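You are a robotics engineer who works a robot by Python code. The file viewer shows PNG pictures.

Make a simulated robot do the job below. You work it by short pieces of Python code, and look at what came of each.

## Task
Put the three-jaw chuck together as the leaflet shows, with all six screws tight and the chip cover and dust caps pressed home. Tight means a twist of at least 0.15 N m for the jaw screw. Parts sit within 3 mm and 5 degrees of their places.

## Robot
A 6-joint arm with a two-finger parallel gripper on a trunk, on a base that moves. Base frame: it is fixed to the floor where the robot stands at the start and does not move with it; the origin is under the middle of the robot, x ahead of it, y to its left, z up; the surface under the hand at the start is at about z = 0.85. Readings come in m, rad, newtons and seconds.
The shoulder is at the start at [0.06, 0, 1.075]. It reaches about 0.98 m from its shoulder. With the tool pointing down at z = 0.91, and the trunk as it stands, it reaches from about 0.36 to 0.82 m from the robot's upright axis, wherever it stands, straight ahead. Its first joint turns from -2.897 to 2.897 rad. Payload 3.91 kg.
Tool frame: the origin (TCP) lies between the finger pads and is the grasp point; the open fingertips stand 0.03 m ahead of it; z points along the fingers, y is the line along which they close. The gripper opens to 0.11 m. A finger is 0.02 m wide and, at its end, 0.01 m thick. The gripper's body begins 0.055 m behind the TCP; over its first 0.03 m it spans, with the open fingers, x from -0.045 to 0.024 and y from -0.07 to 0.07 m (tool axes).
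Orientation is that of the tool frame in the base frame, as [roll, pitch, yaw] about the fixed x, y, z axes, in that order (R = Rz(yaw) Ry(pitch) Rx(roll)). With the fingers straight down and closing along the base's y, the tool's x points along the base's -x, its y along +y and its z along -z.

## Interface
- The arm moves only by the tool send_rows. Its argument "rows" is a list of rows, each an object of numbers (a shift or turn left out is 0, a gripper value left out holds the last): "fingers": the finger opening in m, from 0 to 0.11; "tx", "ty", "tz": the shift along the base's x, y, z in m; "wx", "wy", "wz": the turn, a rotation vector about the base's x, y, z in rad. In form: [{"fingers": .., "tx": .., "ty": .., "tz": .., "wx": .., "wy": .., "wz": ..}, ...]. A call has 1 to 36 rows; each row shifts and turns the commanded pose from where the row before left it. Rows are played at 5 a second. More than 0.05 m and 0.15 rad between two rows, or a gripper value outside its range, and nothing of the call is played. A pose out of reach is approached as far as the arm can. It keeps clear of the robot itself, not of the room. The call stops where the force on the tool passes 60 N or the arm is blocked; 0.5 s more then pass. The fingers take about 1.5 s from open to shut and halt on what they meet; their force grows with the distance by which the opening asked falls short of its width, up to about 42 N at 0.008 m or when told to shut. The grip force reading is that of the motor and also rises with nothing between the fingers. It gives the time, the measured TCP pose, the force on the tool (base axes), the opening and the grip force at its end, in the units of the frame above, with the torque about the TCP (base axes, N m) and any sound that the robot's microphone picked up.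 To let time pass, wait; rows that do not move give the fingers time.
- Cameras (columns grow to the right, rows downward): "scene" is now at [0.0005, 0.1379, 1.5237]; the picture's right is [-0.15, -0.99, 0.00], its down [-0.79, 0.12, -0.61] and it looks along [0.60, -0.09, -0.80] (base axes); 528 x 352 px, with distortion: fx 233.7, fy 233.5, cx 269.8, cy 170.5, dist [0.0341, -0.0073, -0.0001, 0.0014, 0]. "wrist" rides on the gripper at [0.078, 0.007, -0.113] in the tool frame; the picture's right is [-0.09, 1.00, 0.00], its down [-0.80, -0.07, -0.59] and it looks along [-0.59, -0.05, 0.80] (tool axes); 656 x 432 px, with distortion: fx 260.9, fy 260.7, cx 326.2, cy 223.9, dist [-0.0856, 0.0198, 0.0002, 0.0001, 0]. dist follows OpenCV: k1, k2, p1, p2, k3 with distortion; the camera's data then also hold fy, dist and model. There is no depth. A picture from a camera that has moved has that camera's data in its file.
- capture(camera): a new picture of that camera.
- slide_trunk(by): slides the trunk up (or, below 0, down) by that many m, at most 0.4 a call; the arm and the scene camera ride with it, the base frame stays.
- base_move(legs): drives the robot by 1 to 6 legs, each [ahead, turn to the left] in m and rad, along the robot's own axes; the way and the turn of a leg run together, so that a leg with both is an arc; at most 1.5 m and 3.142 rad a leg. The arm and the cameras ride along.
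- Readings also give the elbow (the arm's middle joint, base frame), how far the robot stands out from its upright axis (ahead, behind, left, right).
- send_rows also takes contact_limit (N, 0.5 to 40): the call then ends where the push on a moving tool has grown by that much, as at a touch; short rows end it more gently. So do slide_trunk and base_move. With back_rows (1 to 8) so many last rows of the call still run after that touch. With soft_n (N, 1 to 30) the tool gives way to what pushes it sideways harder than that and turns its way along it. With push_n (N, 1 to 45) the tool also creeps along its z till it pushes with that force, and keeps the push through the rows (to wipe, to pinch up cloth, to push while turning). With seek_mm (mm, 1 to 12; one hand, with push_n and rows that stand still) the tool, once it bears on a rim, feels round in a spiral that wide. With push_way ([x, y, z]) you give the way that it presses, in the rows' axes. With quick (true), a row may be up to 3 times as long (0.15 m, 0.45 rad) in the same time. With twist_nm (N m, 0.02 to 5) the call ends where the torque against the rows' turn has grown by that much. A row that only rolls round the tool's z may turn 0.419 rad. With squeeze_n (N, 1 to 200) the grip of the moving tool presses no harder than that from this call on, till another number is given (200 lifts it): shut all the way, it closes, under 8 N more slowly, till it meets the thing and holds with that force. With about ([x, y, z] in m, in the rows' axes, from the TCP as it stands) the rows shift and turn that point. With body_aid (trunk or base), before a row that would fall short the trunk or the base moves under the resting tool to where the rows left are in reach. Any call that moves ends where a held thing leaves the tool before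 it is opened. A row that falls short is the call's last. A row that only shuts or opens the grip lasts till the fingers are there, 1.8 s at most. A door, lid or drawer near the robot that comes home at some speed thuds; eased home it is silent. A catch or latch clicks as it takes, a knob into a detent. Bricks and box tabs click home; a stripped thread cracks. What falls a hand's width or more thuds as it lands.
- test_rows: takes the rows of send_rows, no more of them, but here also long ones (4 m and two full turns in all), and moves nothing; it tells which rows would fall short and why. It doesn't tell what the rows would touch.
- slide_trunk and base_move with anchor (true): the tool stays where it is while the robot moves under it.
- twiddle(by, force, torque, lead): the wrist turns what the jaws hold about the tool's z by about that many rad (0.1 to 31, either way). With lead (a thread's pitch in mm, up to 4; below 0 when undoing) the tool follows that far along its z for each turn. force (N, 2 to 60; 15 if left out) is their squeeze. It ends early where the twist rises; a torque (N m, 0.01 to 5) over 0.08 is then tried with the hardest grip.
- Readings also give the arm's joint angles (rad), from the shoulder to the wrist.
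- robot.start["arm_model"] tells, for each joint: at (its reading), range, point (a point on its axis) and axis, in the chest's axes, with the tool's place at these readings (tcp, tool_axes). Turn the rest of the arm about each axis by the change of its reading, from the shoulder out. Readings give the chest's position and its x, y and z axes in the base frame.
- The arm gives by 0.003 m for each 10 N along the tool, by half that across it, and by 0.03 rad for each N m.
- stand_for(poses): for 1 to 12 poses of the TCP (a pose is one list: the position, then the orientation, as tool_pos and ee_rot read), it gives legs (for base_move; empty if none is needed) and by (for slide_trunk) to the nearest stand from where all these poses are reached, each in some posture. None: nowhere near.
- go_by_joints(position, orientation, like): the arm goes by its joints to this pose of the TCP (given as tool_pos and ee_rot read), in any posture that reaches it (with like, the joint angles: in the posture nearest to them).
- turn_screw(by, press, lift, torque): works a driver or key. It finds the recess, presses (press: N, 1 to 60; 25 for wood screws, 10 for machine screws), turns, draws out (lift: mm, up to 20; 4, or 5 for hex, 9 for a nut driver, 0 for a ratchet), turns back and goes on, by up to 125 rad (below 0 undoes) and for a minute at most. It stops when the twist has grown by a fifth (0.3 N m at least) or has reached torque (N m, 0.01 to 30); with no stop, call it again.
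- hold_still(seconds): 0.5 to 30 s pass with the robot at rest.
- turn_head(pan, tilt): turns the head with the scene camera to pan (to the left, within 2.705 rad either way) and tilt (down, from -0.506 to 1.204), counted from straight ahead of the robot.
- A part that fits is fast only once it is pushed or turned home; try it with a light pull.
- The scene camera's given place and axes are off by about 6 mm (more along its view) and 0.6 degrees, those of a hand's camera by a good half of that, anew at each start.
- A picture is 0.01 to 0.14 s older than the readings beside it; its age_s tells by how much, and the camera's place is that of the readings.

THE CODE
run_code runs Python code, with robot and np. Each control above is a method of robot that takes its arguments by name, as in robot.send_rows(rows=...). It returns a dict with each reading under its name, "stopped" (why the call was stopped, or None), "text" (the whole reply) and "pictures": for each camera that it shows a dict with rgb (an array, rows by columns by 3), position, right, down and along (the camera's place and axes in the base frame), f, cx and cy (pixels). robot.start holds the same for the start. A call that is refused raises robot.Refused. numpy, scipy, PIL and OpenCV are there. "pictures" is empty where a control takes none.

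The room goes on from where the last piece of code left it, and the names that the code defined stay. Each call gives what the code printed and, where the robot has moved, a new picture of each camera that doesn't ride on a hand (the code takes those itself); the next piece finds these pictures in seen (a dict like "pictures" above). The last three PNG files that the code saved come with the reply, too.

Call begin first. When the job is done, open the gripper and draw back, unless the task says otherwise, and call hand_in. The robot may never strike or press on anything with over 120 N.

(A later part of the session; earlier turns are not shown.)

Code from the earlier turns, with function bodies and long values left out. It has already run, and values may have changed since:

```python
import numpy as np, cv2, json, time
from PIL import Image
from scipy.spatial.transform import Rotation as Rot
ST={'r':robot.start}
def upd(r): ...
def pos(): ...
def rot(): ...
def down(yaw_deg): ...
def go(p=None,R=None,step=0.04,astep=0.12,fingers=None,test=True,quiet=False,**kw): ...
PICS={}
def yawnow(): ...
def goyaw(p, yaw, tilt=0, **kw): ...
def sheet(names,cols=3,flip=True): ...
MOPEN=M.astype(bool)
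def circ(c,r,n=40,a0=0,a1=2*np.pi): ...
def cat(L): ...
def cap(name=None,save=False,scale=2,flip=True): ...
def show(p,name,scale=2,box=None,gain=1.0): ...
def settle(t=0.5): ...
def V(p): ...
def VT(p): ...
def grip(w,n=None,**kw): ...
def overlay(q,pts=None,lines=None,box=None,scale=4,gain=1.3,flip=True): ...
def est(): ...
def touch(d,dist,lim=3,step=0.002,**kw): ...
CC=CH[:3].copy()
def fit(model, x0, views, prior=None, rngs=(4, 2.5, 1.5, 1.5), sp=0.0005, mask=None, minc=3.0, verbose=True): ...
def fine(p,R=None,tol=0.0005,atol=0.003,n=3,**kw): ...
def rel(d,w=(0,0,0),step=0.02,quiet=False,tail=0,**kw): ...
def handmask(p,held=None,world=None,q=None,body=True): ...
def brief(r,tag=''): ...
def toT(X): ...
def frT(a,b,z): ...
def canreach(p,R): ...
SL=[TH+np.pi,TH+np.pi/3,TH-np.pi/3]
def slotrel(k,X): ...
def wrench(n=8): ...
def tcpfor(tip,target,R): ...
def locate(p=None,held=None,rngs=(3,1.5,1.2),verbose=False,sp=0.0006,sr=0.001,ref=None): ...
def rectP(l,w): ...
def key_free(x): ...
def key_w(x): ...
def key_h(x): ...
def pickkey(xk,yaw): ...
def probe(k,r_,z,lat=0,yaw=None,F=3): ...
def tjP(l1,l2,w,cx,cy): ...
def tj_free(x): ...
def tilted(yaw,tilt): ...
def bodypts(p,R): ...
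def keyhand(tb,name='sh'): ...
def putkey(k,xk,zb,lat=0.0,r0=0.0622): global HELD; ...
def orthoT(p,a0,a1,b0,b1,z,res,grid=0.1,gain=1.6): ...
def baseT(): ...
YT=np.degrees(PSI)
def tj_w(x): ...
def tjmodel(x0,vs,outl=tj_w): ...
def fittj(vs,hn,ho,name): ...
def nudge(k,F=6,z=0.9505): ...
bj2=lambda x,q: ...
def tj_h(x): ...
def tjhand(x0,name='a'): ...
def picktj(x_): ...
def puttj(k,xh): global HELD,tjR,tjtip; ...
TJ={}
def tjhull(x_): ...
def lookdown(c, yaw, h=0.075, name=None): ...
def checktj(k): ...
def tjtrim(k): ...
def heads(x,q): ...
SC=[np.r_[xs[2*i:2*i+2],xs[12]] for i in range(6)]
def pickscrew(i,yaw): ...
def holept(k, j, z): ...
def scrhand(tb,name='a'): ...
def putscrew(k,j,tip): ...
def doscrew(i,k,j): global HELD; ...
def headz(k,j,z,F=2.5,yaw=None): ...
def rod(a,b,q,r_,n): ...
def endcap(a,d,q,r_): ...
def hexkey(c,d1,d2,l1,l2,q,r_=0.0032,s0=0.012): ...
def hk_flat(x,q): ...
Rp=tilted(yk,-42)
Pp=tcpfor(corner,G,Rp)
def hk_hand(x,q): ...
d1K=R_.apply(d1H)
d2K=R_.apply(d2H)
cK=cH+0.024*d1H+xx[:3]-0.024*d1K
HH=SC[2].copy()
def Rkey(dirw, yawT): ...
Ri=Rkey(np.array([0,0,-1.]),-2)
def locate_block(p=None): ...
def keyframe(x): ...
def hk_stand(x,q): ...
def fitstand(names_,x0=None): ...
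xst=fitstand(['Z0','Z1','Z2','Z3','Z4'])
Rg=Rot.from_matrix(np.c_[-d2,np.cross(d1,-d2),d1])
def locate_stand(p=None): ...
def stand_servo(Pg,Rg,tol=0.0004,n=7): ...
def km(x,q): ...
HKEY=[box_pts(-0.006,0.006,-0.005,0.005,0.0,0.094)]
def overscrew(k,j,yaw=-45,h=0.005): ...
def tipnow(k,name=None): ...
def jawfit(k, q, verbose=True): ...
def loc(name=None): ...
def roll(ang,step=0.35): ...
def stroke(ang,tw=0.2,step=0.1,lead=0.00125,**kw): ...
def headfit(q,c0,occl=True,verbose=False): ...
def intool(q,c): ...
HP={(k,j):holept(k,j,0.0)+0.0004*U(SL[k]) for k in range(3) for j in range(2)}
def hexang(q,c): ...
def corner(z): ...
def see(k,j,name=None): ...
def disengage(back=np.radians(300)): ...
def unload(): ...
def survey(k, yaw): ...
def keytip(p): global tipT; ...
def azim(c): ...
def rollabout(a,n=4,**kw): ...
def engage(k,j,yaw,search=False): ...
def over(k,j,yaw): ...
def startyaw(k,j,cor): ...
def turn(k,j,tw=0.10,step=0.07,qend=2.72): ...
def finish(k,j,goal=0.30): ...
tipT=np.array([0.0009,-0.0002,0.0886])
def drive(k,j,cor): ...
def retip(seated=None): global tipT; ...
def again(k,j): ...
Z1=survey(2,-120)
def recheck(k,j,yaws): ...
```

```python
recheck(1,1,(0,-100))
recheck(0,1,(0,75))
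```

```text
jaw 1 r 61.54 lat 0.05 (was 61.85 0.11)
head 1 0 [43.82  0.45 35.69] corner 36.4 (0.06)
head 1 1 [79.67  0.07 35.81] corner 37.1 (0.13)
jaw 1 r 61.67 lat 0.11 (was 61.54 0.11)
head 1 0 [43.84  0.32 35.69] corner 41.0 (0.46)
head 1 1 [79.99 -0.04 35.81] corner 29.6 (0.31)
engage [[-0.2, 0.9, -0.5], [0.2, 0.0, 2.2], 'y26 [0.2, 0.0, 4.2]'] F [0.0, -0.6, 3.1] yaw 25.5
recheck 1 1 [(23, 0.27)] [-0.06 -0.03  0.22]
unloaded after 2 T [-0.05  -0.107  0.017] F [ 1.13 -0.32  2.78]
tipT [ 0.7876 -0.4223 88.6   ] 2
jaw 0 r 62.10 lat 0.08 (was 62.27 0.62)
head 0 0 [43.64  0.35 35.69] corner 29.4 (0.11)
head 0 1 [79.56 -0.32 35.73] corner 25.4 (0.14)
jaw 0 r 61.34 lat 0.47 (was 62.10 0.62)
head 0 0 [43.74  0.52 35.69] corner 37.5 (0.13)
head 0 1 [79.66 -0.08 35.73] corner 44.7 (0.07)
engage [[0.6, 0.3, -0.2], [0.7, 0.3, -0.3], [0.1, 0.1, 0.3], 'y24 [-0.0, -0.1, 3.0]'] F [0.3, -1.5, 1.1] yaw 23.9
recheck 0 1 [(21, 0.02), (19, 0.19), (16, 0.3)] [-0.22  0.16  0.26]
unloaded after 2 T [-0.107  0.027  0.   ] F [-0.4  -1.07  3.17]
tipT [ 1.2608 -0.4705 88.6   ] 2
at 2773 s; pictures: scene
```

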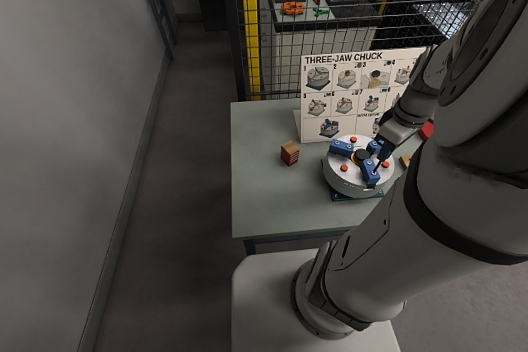

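```python
go(np.r_[pos()[:2],1.13],quiet=True)
for n in 'HH SC xst cK d1K d2K tipK cH d1H d2H Pp yk hk Pg PICKPOSE INSPOSE'.split():
    print(n, globals().get(n))
print(Ri.as_matrix(), Rp.as_matrix(), Rg.as_matrix())
for n in ['Z0','Z1','Z2','Z3','Z4','hk0','hk1','hk2','hk3','hk4','hk5']:
    p=PICS[n]; print(n,toT(p['tcp']).round(4),p['R'].as_euler('xyz',degrees=True).round(1),p['w'])
sheet(['hk0','hk1','hk2','hk3','hk4','Z0','Z1','Z2','Z3','Z4','hk5']).save('sh.png')
```

```text
HH [ 0.4131 -0.0542  0.8705]
SC [array([0.4385, 0.0427, 0.891 ]), array([ 0.4258, -0.0058,  0.891 ]), array([ 0.4131, -0.0542,  0.891 ]), array([0.4872, 0.03  , 0.891 ]), array([ 0.4744, -0.0185,  0.891 ]), array([ 0.4617, -0.0669,  0.891 ])]
xst [ 0.4142 -0.055   0.8548 -0.1164 -0.0179 -0.0481]
cK [-0.0257 -0.0005  0.0118]
d1K [ 0.7431 -0.001   0.6692]
d2K [0.0011 1.     0.0003]
tipK [ 0.0423 -0.0006  0.073 ]
cH [-0.0252  0.0004  0.0114]
d1H [0.7435 0.0001 0.6687]
d2H [ 0.0003  1.     -0.0005]
Pp [0.824  0.5016 0.8796]
yk -165.19952587019492
hk [0.813  0.4987 0.2583 0.0915 0.0322 0.0032]
Pg [ 0.4128 -0.0447  0.9427]
PICKPOSE (array([0.8236, 0.5019, 0.8783]), array([[ 0.7189,  0.2556,  0.6464],
       [ 0.1897, -0.9668,  0.1713],
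       [ 0.6687, -0.0006, -0.7435]]))
INSPOSE (array([ 0.3898, -0.0464,  0.9358]), array([[-0.6426,  0.2916,  0.7085],
       [ 0.1963,  0.9565, -0.2156],
       [-0.7406,  0.0005, -0.6719]]))
[[-0.6407  0.2873  0.712 ]
 [ 0.193   0.9578 -0.2128]
 [-0.7431  0.001  -0.6692]] [[ 0.7185  0.2555  0.6469]
 [ 0.1898 -0.9668  0.1709]
 [ 0.6691  0.     -0.7431]] [[-0.3008 -0.9536  0.0151]
 [-0.9477  0.2971 -0.1165]
 [ 0.1066 -0.0493 -0.9931]]
Z0 [0.3593 0.0564 0.9479] [180.   47.8 162.9] 0.1099
Z1 [0.3387 0.0551 1.0065] [180.   47.8 162.9] 0.1099
Z2 [0.405  0.0609 1.0198] [179.9   0.3 165.6] 0.1099
Z3 [0.4137 0.0406 1.0203] [ 179.9    0.1 -106.6] 0.1099
Z4 [0.4117 0.0285 1.0098] [-180.    19.9 -106.6] 0.1099
hk0 [0.6691 0.6945 0.8788] [-179.9  -41.9   14.8] 0.0218
hk1 [0.6691 0.6944 0.8788] [-179.9  -41.9   14.8] 0.0057
hk2 [0.6681 0.6957 0.8943] [-180.   -41.9   14.8] 0.0057
hk3 [0.3878 0.0547 0.9811] [179.9  48.3 163.4] 0.0057
hk4 [0.3894 0.0533 0.9355] [179.9  47.8 162.9] 0.0439
hk5 [0.4094 0.062  0.943 ] [-177.2   -6.  -107.8] 0.0053
at 2774 s; pictures: scene, sh.png
```

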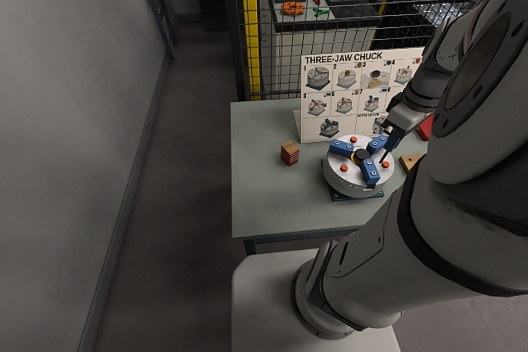

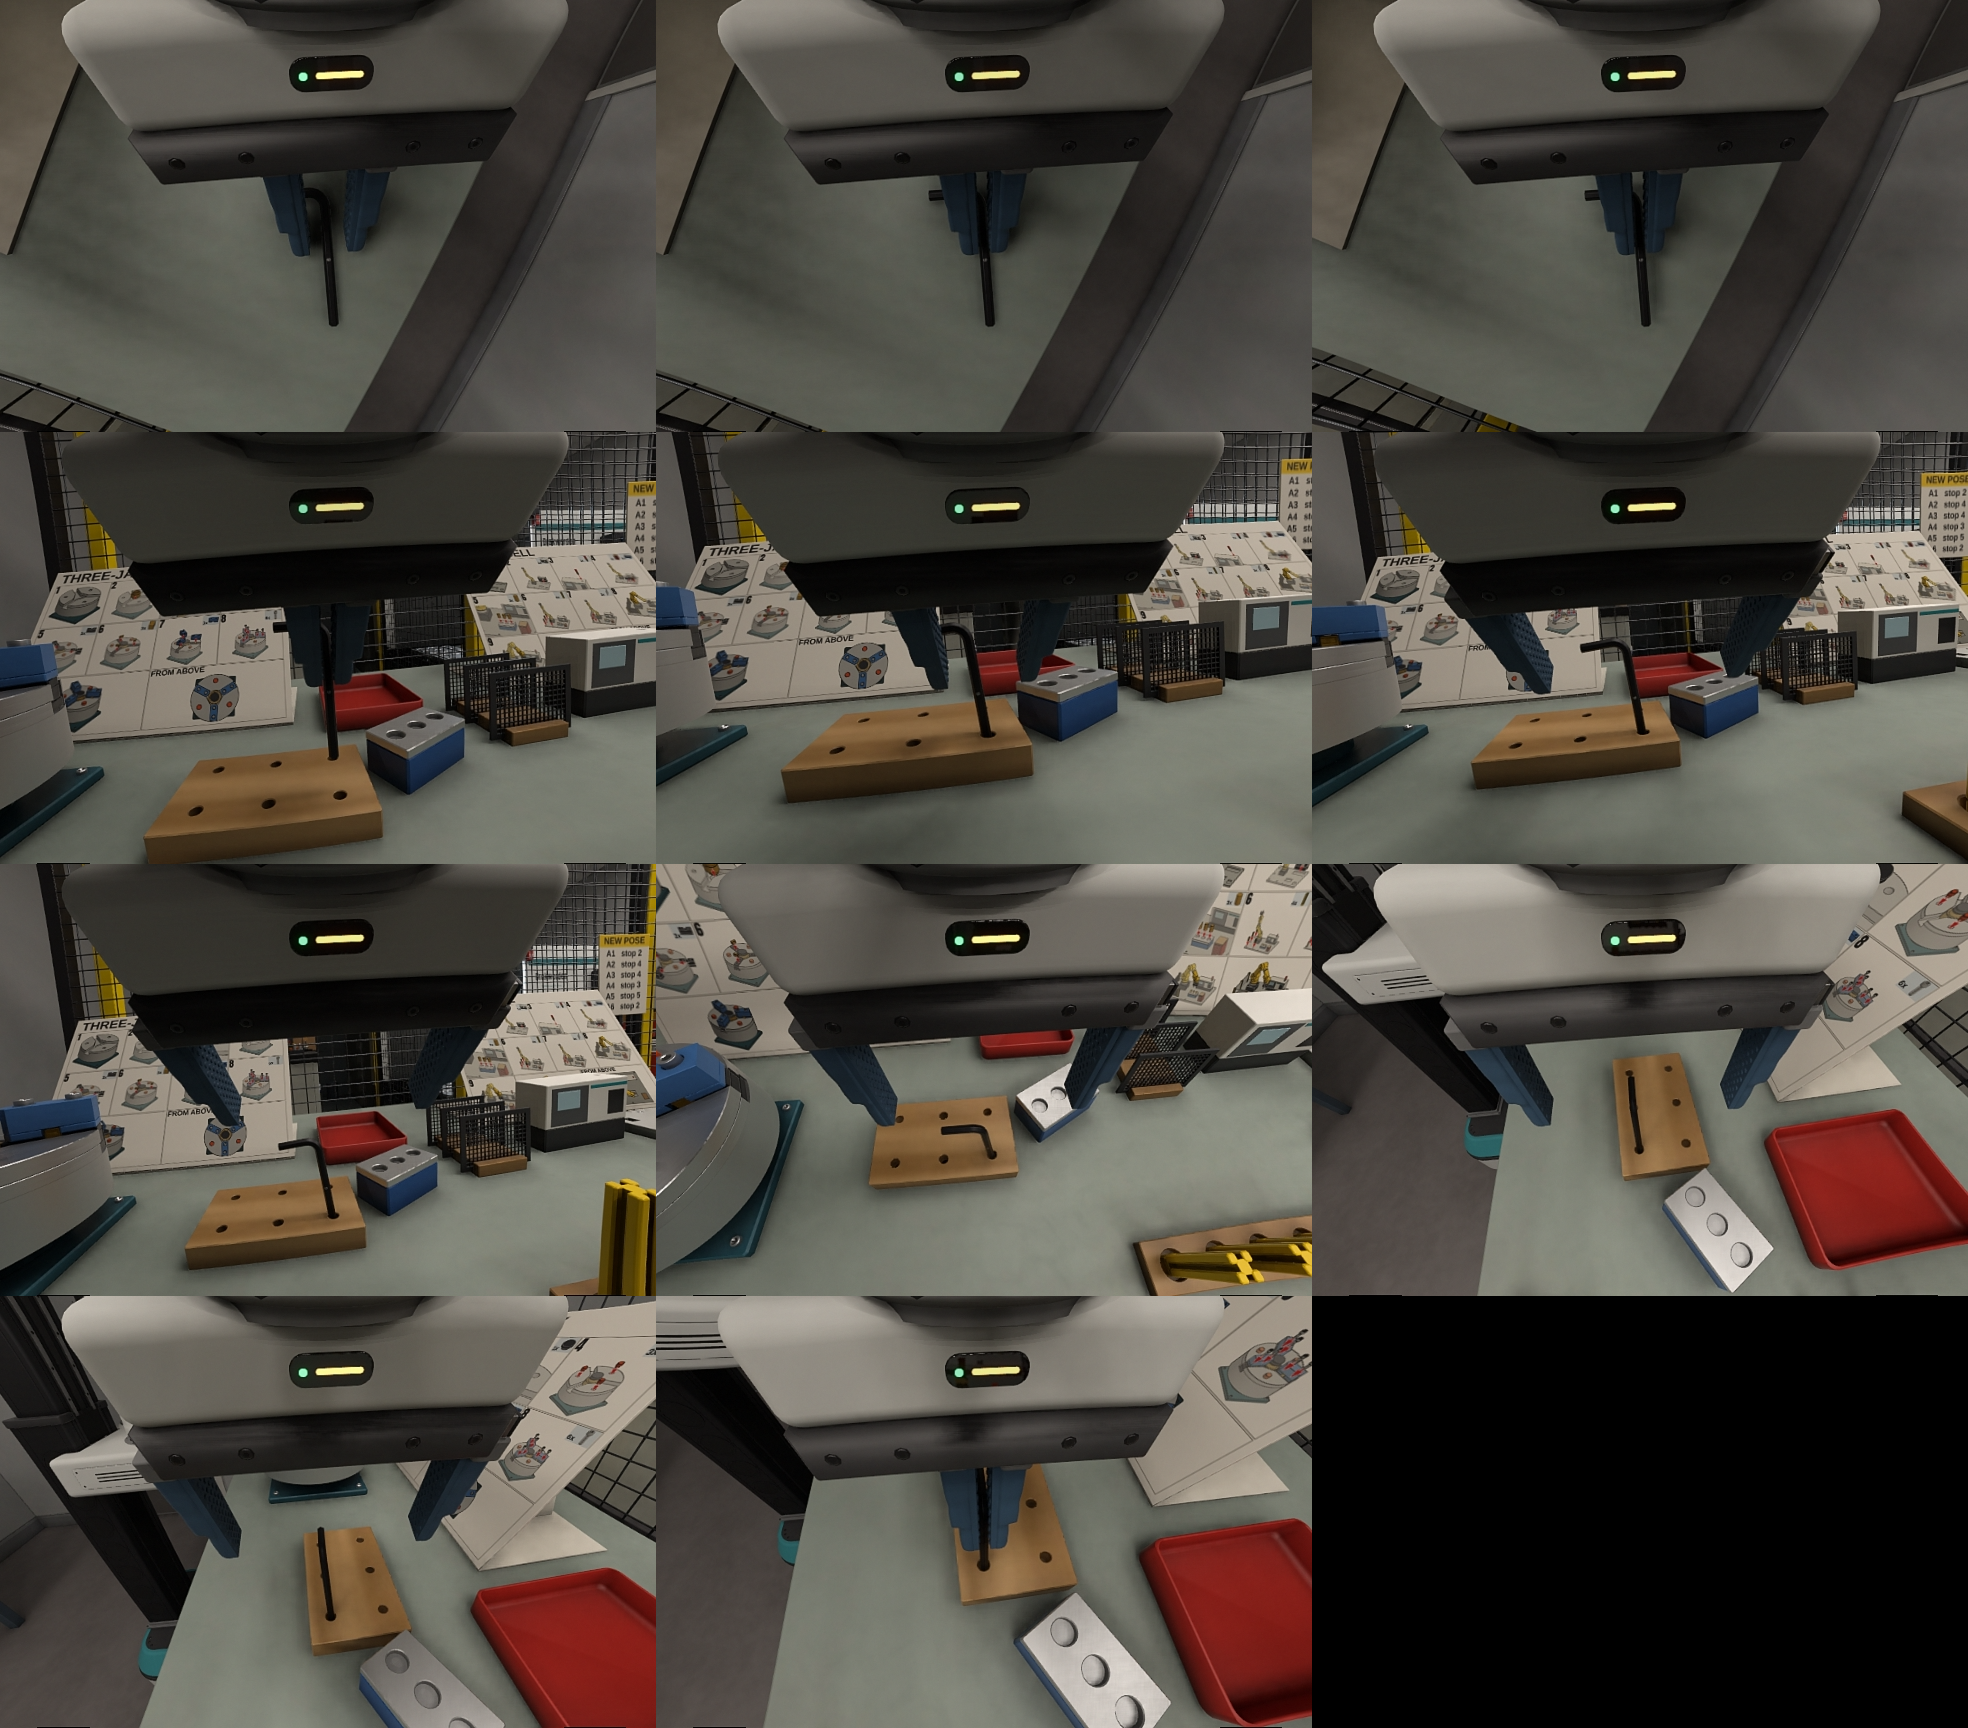

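```python
def locate_block2(p=None):
    p=cap() if p is None else p; q0=V(p)
    def f(x,q): return cat([circ(np.r_[c[:2],0.8705],0.0046,14) for c in SC])
    x_,vv=fit(f,[0.0],[q0],sp=0.0012,rngs=(3,2,1.5,1.5),verbose=False,mask=handmask(p,HKEY))
    q=vv[0]; q['t']=q0['t']+q['position']-q0['position']; return q
Rv=down(YT+90)
goyaw([0.43,0.03,1.125],YT+90)
go(tcpfor(tipT,HH+[0,0,0.10],Rv),Rv,quiet=True)
go(tcpfor(tipT,HH+[0,0,0.012],Rv),Rv)
for h in (0.008,0.005,0.003):
    q=locate_block2(); e=HH+[0,0,h]-(q['t']+q['Rt']@tipT); print(e*1000); rel(e,quiet=True,tail=1)
q=locate_block2(cap('rb')); print((HH-(q['t']+q['Rt']@tipT))*1000)
X,_=cat([circ(np.r_[c[:2],0.8705],0.0046,14) for c in SC])
overlay(q,pts=X,box=(270,190,430,330),scale=6).save('ov.png')
```

```text
t=2775.6 p [0.4294 0.0305 1.1266] rpy [ 3.141 -0.004 -1.822] F [-0.1, 0.9, 0.3] T [-0.04, -0.01, 0.0] w 0.0053 g 42.1 []
 t=2777.8 p [ 0.4117 -0.0557  0.9702] rpy [-3.137  0.002 -1.824] F [0.4, 0.2, -0.1] T [-0.01, 0.0, 0.01] w 0.0051 g 42.1 []
[ 0.6067  3.5527 -2.608 ]
[ 1.0593  0.3459 -3.6685]
[-0.1618 -0.6023 -2.37  ]
[ 0.5583 -0.5065 -3.7961]
at 2779 s; pictures: scene, ov.png
```

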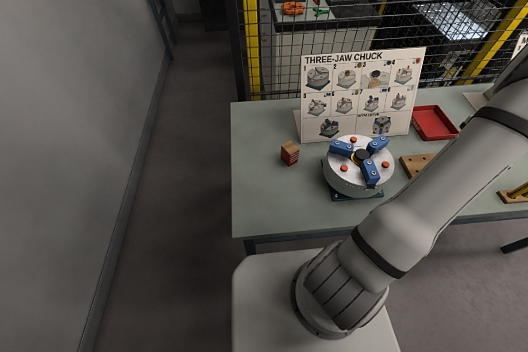

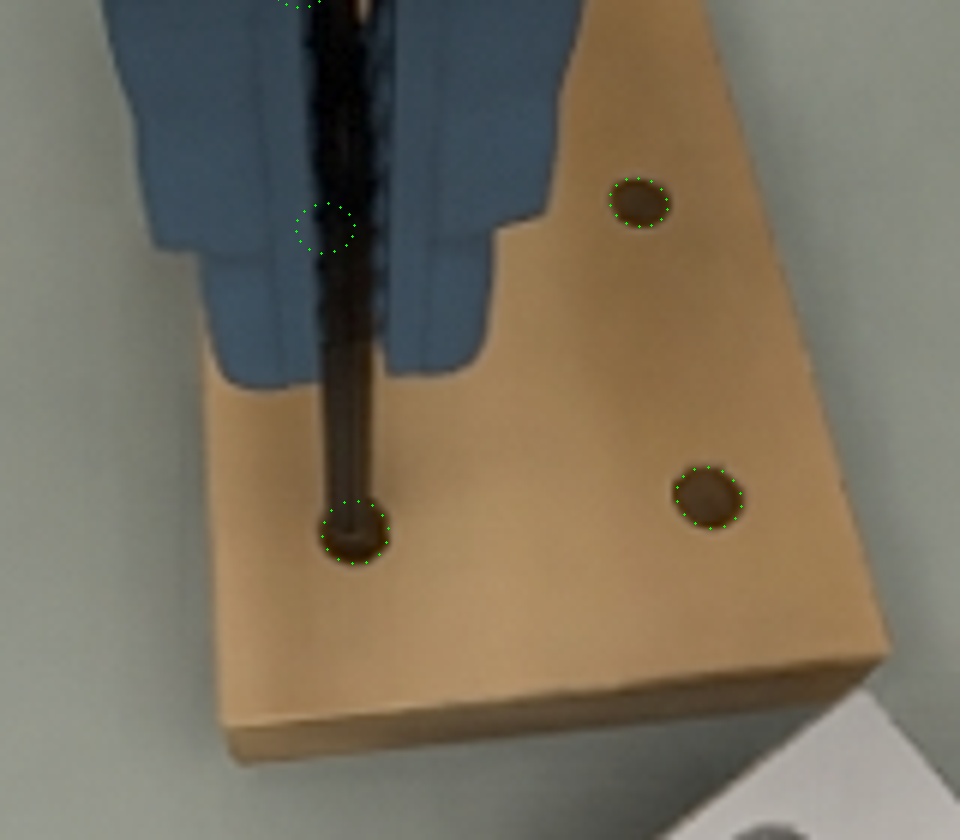

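```python
rel(np.array([0.0004,-0.0004,-0.001])+0.0004*rot().apply([1,0,0]),quiet=True,tail=1)
r=touch([0,0,-1],0.024,3.0,0.001); brief(r)
q=locate_block2(cap('rb')); print((HH-(q['t']+q['Rt']@tipT))*1000)
overlay(q,pts=X,box=(270,190,430,330),scale=6).save('ov.png')
```

```text
t=2784.6 p [ 0.4122 -0.0535  0.9433] rpy [-3.137  0.002 -1.824] F [-0.1, -0.5, 1.9] T [0.0, 0.03, 0.0] w 0.0051 g 42.4 ["stopped in row 21: the force on the tool changed by as much as was asked; the commanded pose now lies on the row's line, as far along as the tool got"]
[ 0.6424  0.7202 16.0586]
at 2785 s; pictures: scene, ov.png
```

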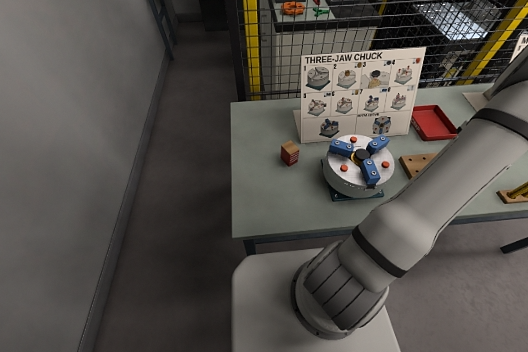

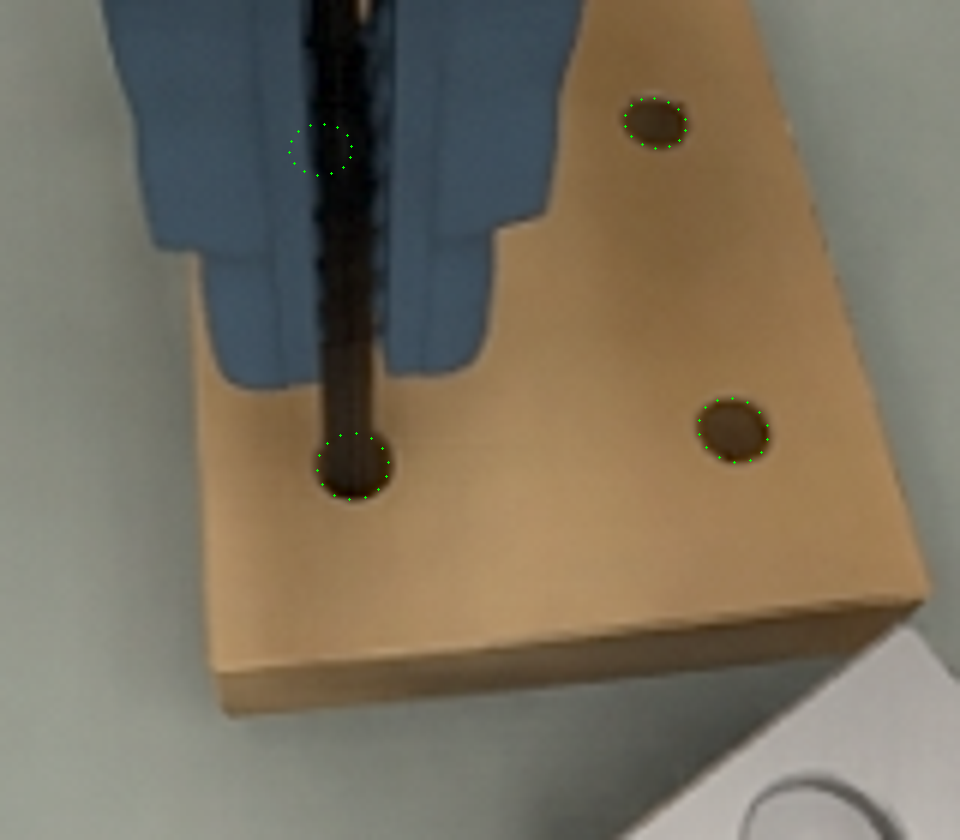

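```python
grip(0.0085,5); grip(0.014,3); grip(0.04,3); cap('rel')
rel([0,0,0.065],step=0.01,quiet=True); grip(0.11)
names=[]
for nm,old in (('V3','Z3'),('V4','Z4')):
    go(PICS[old]['tcp'],PICS[old]['R'],quiet=True); settle(); cap(nm); names.append(nm)
go(PICS['Z3']['tcp'],PICS['Z3']['R'],quiet=True)
for nm,old in (('V2','Z2'),('V1','Z1')):
    go(PICS[old]['tcp'],PICS[old]['R'],quiet=True); settle(); cap(nm); names.append(nm)
xst=fitstand(names,xst)
```

```text
fit [ 0.4126 -0.0552  0.8548 -0.1464  0.0384 -0.    ] n [110, 110, 103, 113] cost/pt 0.10
corner [0.4131 0.065  0.9453] d1 [-0.     -0.1508 -0.9886] d2 [ 0.      0.9886 -0.1508] lean 8.673435800806816
at 2802 s; pictures: scene, sh.png
```

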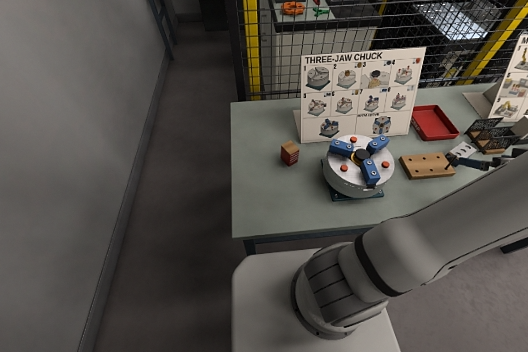

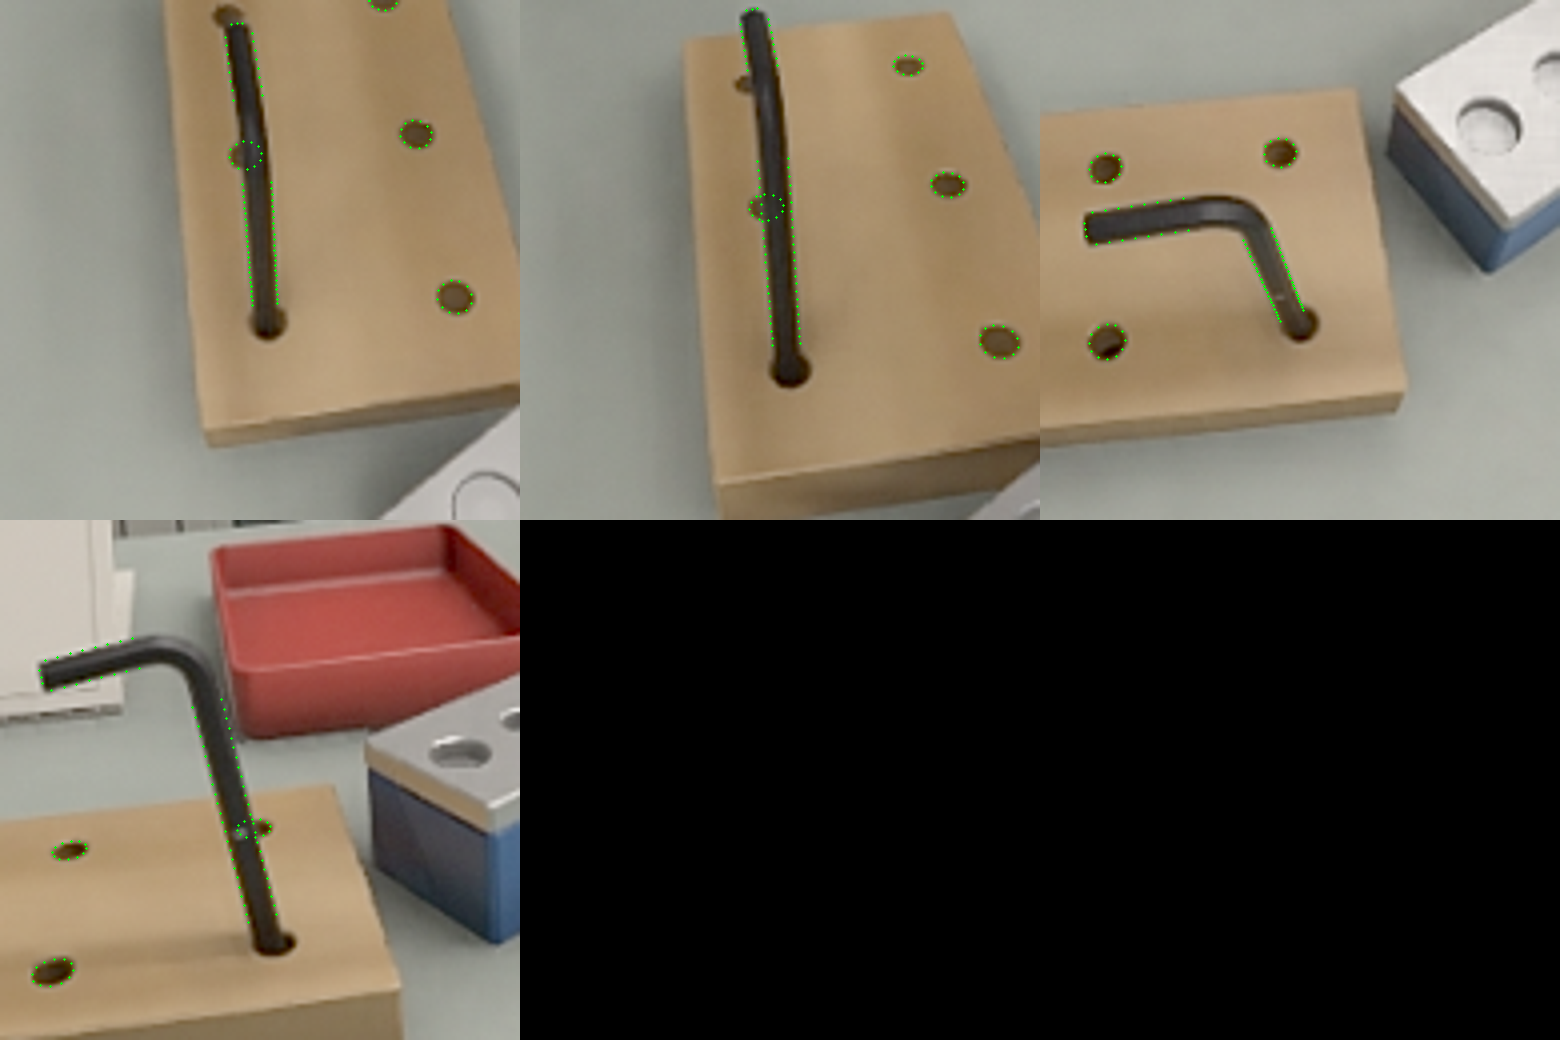

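```python
c,d1,d2=keyframe(xst)
A=np.c_[d1K,d2K,np.cross(d1K,d2K)]; B=np.c_[d1,d2,np.cross(d1,d2)]
Rg2=Rot.from_matrix(B@np.linalg.inv(A)); Pg2=c-Rg2.apply(cK)
print(toT(Pg2),Rg2.as_euler('xyz',degrees=True),canreach(Pg2,Rg2))
zt=Rg2.apply([0,0,1])
go(Pg2-0.06*zt,Rg2,fingers=0.04); print(ST['r']['joint angles'])
go(Pg2-0.02*zt,Rg2,step=0.01,contact_limit=4)
q=stand_servo(Pg2-0.012*zt,Rg2,tol=0.0008,n=4)
q=stand_servo(Pg2,Rg2,tol=0.0006,n=5)
p=cap('rg'); q=locate_stand(p); X,_=hk_stand(xst,q); overlay(q,pts=X,box=(230,160,430,350),scale=5,gain=1.8).save('ov.png')
```

```text
[0.3871 0.0638 0.9342] [-167.2447   47.2867  174.7159] every row is in reach
 t=2802.6 p [ 0.3484 -0.0211  0.9749] rpy [-2.929  0.82   3.051] F [-0.1, 0.1, 0.1] T [-0.01, 0.05, 0.0] w 0.0574 g 0.0 []
[1.319, 0.555, 0.0, 1.986, 1.354, 0.792, -2.506]
 t=2804.9 p [ 0.3752 -0.0292  0.9465] rpy [-2.916  0.825  3.048] F [-1.7, -0.8, -0.7] T [-0.01, -0.01, 0.0] w 0.04 g 0.1 []
[-2.51 -2.46  7.66] [1.6 1.5 3.3]
[-0.33 -0.47  2.04] [2.9 4.1 3.2]
[ 0.18 -0.43 -0.44] [2.6 3.  2. ]
[ 0.22 -0.39 11.56] [2.6 3.  2. ]
[ 0.49 -0.68  2.52] [-1.4 -5.9  1.4]
[-0.33  0.41  0.53] [1.8 5.1 2.6]
[0.34 0.68 0.38] [-0.3 -4.7 -5.4]
[ 0.34 -0.29 -0.41] [1.1 3.6 1.5]
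at 2808 s; pictures: scene, ov.png
```

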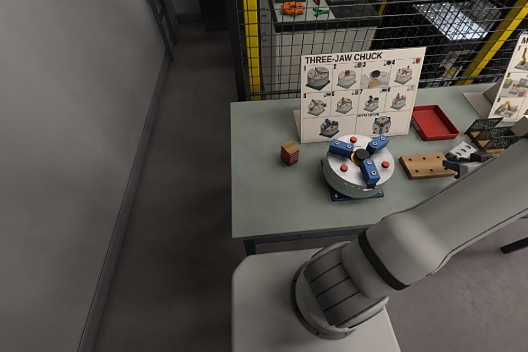

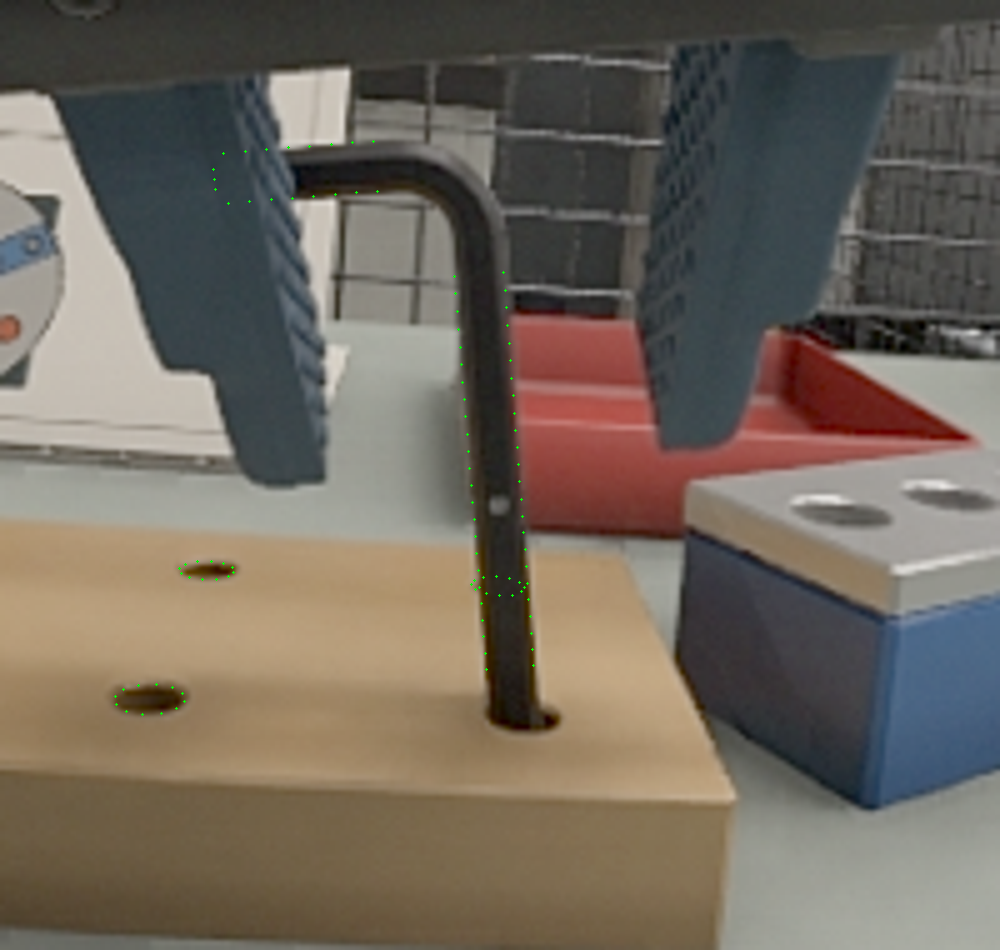

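```python
grip(0.014,2); r=grip(0.0,3); brief(r)
r=rel(-d1*0.012,step=0.002,contact_limit=8)
r=rel(-d1*0.03,step=0.005,contact_limit=8)
p=cap('rg2'); qt=VT(p)
x,_=fit(hk_hand,np.zeros(6),[qt],prior=[.001,.001,.001,.02,.02,.03],sp=1e-5)
x3,_=fit(hk_hand,np.zeros(6),[VT(PICS['hk3'])],prior=[.001,.001,.001,.02,.02,.03],sp=1e-5)
S=Image.new('RGB',(1200,900))
S.paste(overlay(qt,pts=hk_hand(x,qt)[0],box=(265,175,365,325),scale=6,gain=2),(0,0)); S.paste(overlay(VT(PICS['hk3']),pts=hk_hand(x,qt)[0],box=(265,175,365,325),scale=6,gain=2),(600,0)); S.save('ov.png')
```

```text
t=2810.7 p [ 0.392  -0.0369  0.9344] rpy [-2.918  0.829  3.05 ] F [-0.1, -0.5, 0.8] T [0.01, 0.0, -0.04] w 0.0061 g 42.5 ['mean force: [-0.11, -0.15, 0.23]']
 t=2812.2 p [ 0.3919 -0.0341  0.9466] rpy [-2.914  0.827  3.052] F [0.6, -0.5, -0.1] T [-0.04, 0.02, 0.02] w 0.0061 g 42.2 []
 t=2813.9 p [ 0.3928 -0.0307  0.9745] rpy [-2.916  0.83   3.049] F [-0.8, -0.1, 0.5] T [0.01, 0.02, -0.01] w 0.0061 g 41.8 []
fit [ 0.0002 -0.0009 -0.0006 -0.0003  0.0097 -0.0039] n [53] cost/pt 0.08
fit [ 0.0001 -0.001  -0.     -0.0011  0.0128  0.0046] n [52] cost/pt 0.08
at 2814 s; pictures: scene, ov.png
```

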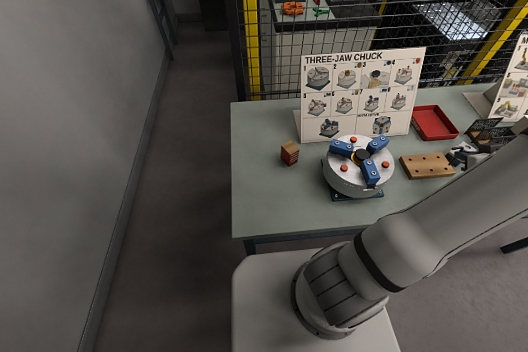

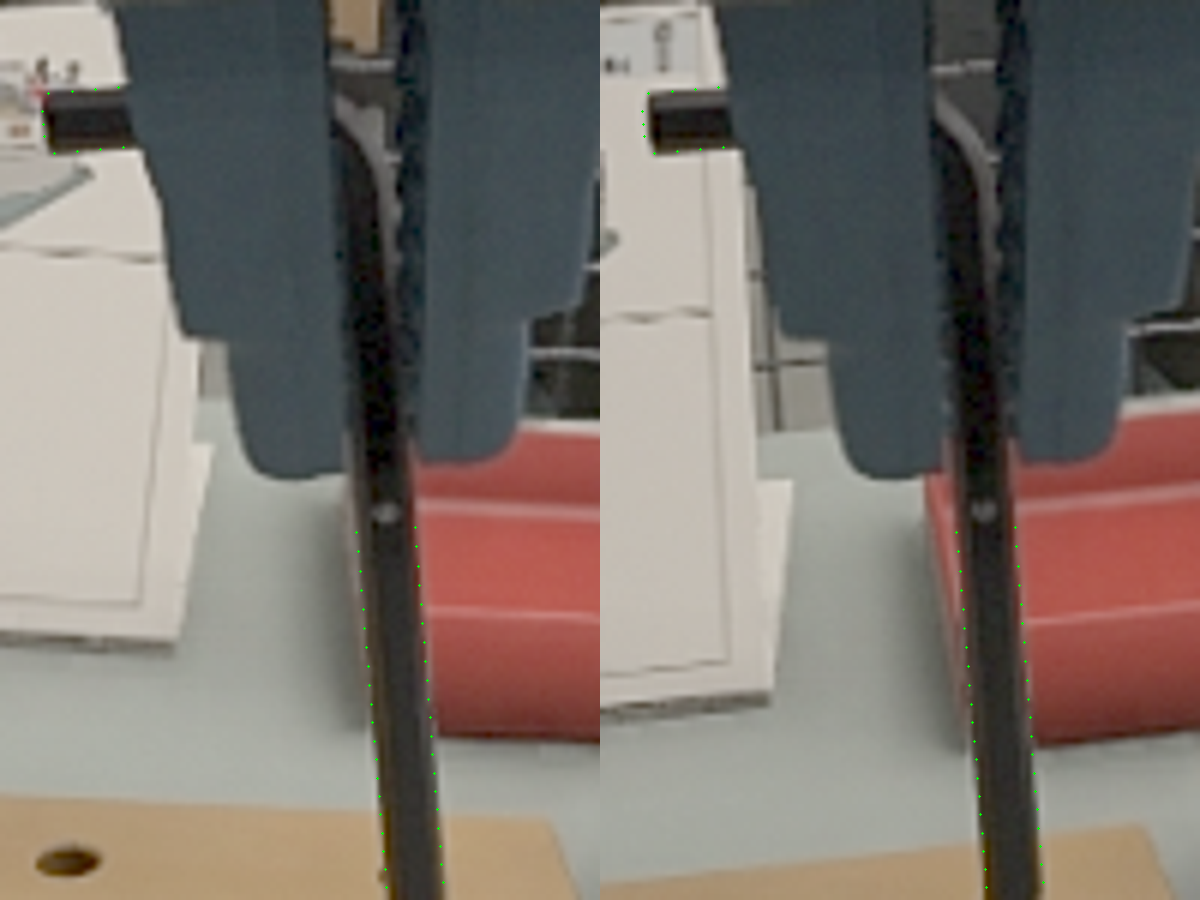

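```python
go(pos()+[0,0,0.07],quiet=True)
go(frT(0.39,0.07,1.11),down(YT-2)); print(ST['r']['joint angles'])
goyaw(frT(0.5,0.6,1.12),YT-120,quiet=False); print(ST['r']['joint angles'])
go(Pp+[0,0,0.12],Rp); print(ST['r']['joint angles'])
show(cap('pb'),'pb',gain=1.5)
```

```text
t=2816.8 p [ 0.3954 -0.0319  1.111 ] rpy [3.139 0.002 2.846] F [0.6, 0.0, -0.4] T [-0.03, -0.01, 0.01] w 0.0061 g 41.8 []
[0.988, 0.496, 0.0, 1.431, 0.003, 1.216, -0.955]
 t=2820.3 p [0.6359 0.4568 1.1188] rpy [3.138 0.    0.791] F [0.4, 0.1, 0.0] T [0.07, -0.01, 0.0] w 0.0061 g 42.0 []
[-0.112, 0.122, 0.0, 1.946, 0.0, 1.072, 2.199]
 t=2822.5 p [0.8239 0.4997 1.0012] rpy [ 3.135 -0.735  0.263] F [0.0, 0.4, 0.4] T [0.01, -0.05, 0.01] w 0.0061 g 41.9 []
[-0.147, 0.476, 0.0, 1.969, 1.585, 0.244, 1.269]
at 2822 s; pictures: scene, pb.png
```

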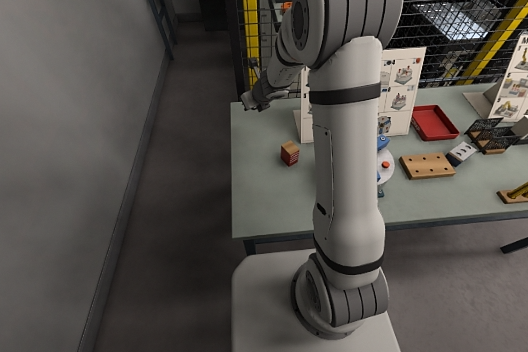

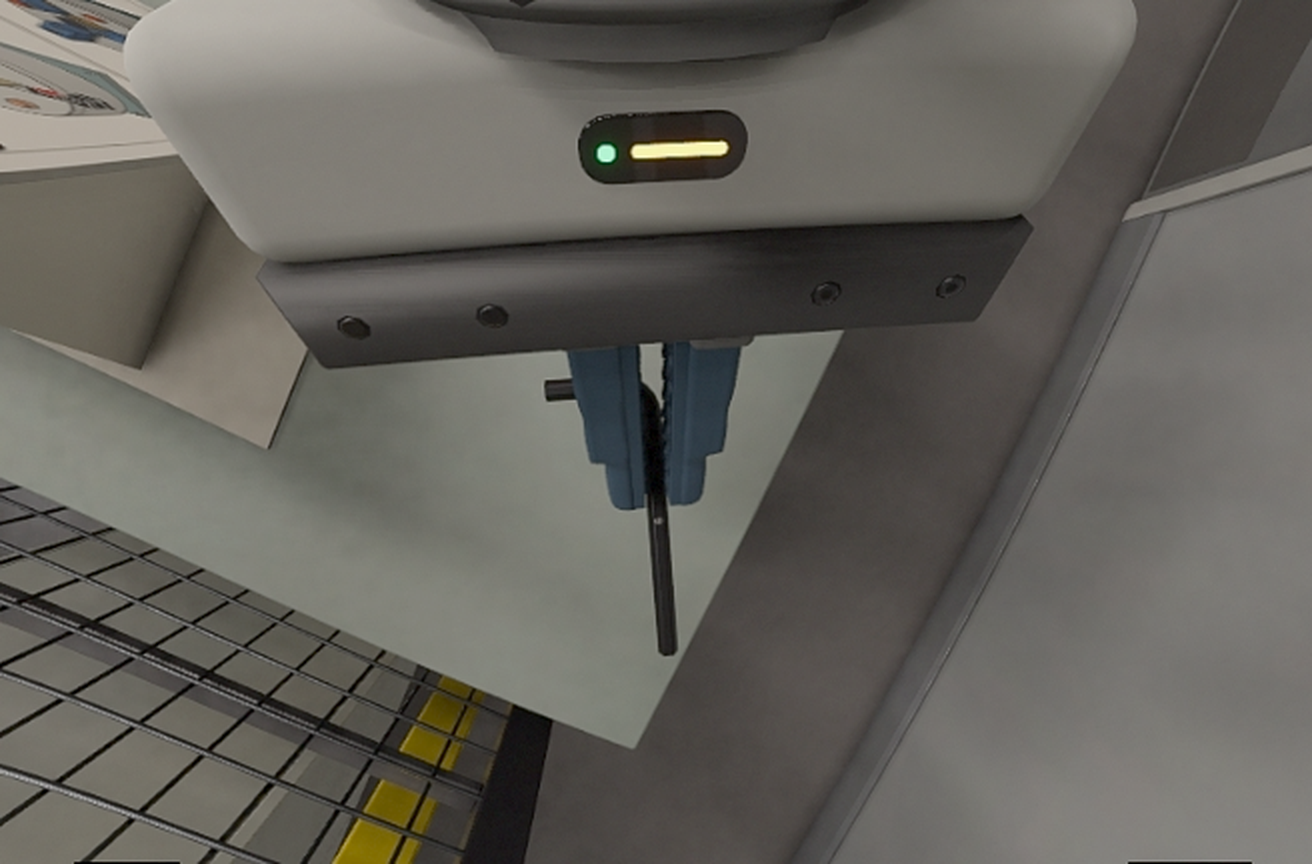

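```python
go(Pp+[0,0,0.03],Rp,step=0.02,contact_limit=8,quiet=True)
fine(Pp+[0,0,0.008],Rp,tol=0.001,atol=0.006,n=2)
r=touch([0,0,-1],0.013,2.5,0.0005); brief(r)
cap('put0')
if r['stopped']:
    rel([0,0,0.0005],quiet=True); grip(0.010,3); grip(0.022,3); cap('put1')
    rel([0,0,0.02],step=0.005); cap('put2')
    sheet(['hk0','put0','put1','put2'],cols=2).save('sh.png')
```

```text
fine err mm [-0.549   1.6388 -1.9966] mrad [-4.1148 -2.9537  1.4535] it 2
 t=2832.1 p [0.8251 0.502  0.8789] rpy [ 3.138 -0.736  0.264] F [0.1, 0.3, 0.4] T [0.01, 0.0, 0.0] w 0.0061 g 41.8 ["stopped in row 18: the force on the tool changed by as much as was asked; the commanded pose now lies on the row's line, as far along as the tool got"]
 t=2836.0 p [0.8266 0.5015 0.8999] rpy [ 3.138 -0.736  0.264] F [0.1, -0.2, 0.4] T [-0.01, 0.0, 0.01] w 0.0216 g 0.0 []
at 2836 s; pictures: scene, sh.png
```

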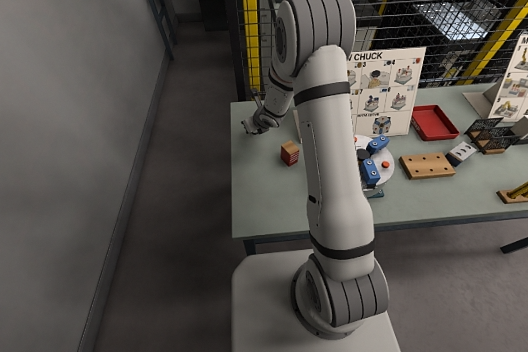

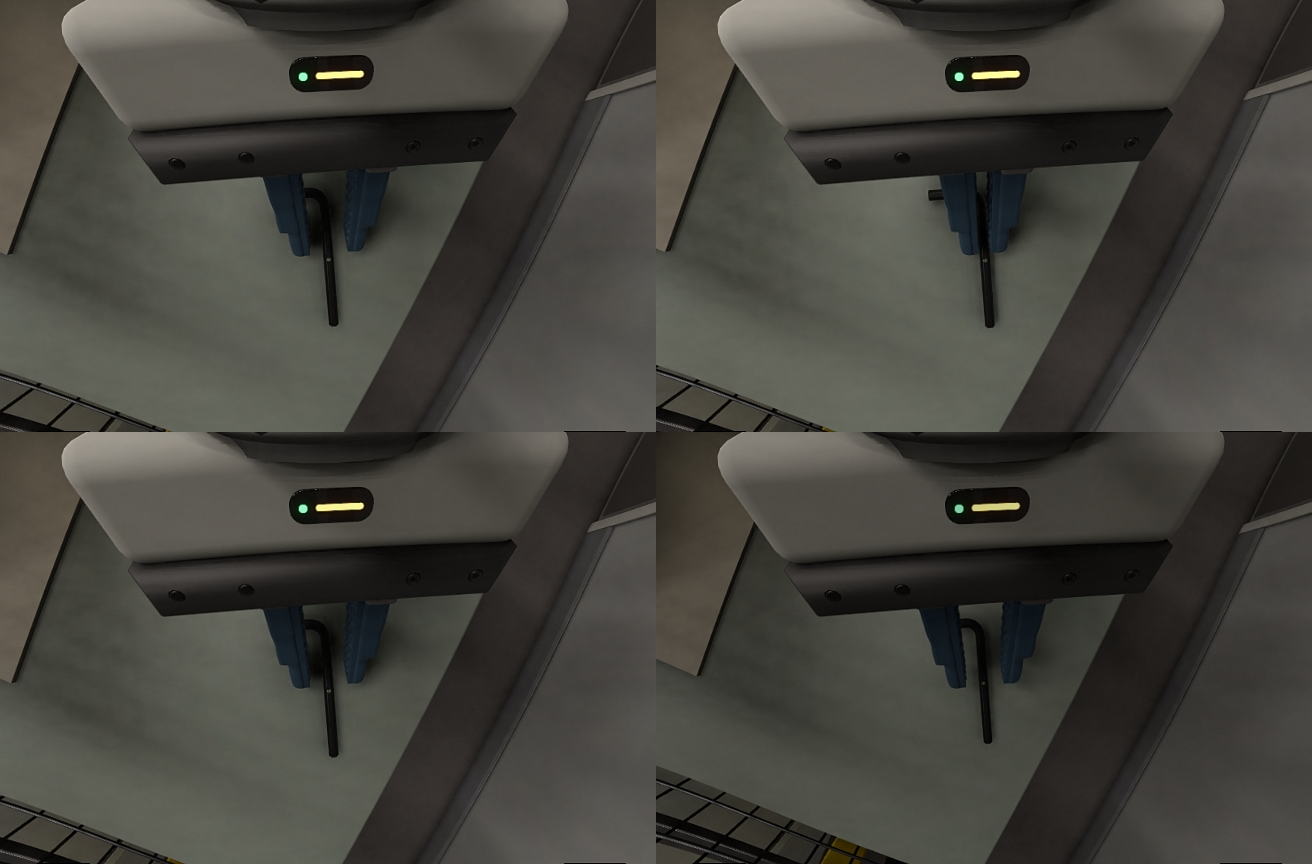

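```python
go(Pp+[0,0,0.12],Rp,quiet=True)
go(frT(0.5,0.6,1.12),down(YT-120)); grip(0.11)
def measure_jaws(yaws=(-130,-15,100),z=1.075):
    vs=[]
    for y in yaws:
        R=down(y); goyaw(np.r_[CC[:2],z]-0.035*R.apply([1,0,0]),y,quiet=True); settle(); p=cap('f%d'%len(vs)); q=locate(p); q['p']=p; vs.append(q)
    for k in range(3):
        md=tjmodel(TJ[k],vs); x_,vv=fit(md,TJ[k],vs,prior=[.003,.003,.001,.03],mask=MOPEN,sp=0.0001,rngs=(3,2,1.5,1.5),verbose=False); TJ[k]=x_
        print('top jaw',k,slotrel(k,x_[:3]),'turn %.2f'%np.degrees((x_[3]-SL[k])%(2*np.pi)-np.pi))
    return vs
goyaw(np.r_[CC[:2],1.11],-130,quiet=True)
vs=measure_jaws()
sheet(['f0','f1','f2'],cols=2).save('sh.png')
```

```text
t=2839.3 p [0.6359 0.453  1.1221] rpy [3.139 0.    0.789] F [0.3, 0.1, -0.2] T [0.01, 0.01, 0.02] w 0.0216 g 0.1 []
top jaw 0 [61.2   0.49 32.86] turn -0.95
top jaw 1 [61.23  0.44 32.9 ] turn -0.04
top jaw 2 [65.74 -0.66 32.87] turn -1.50
at 2852 s; pictures: scene, sh.png
```

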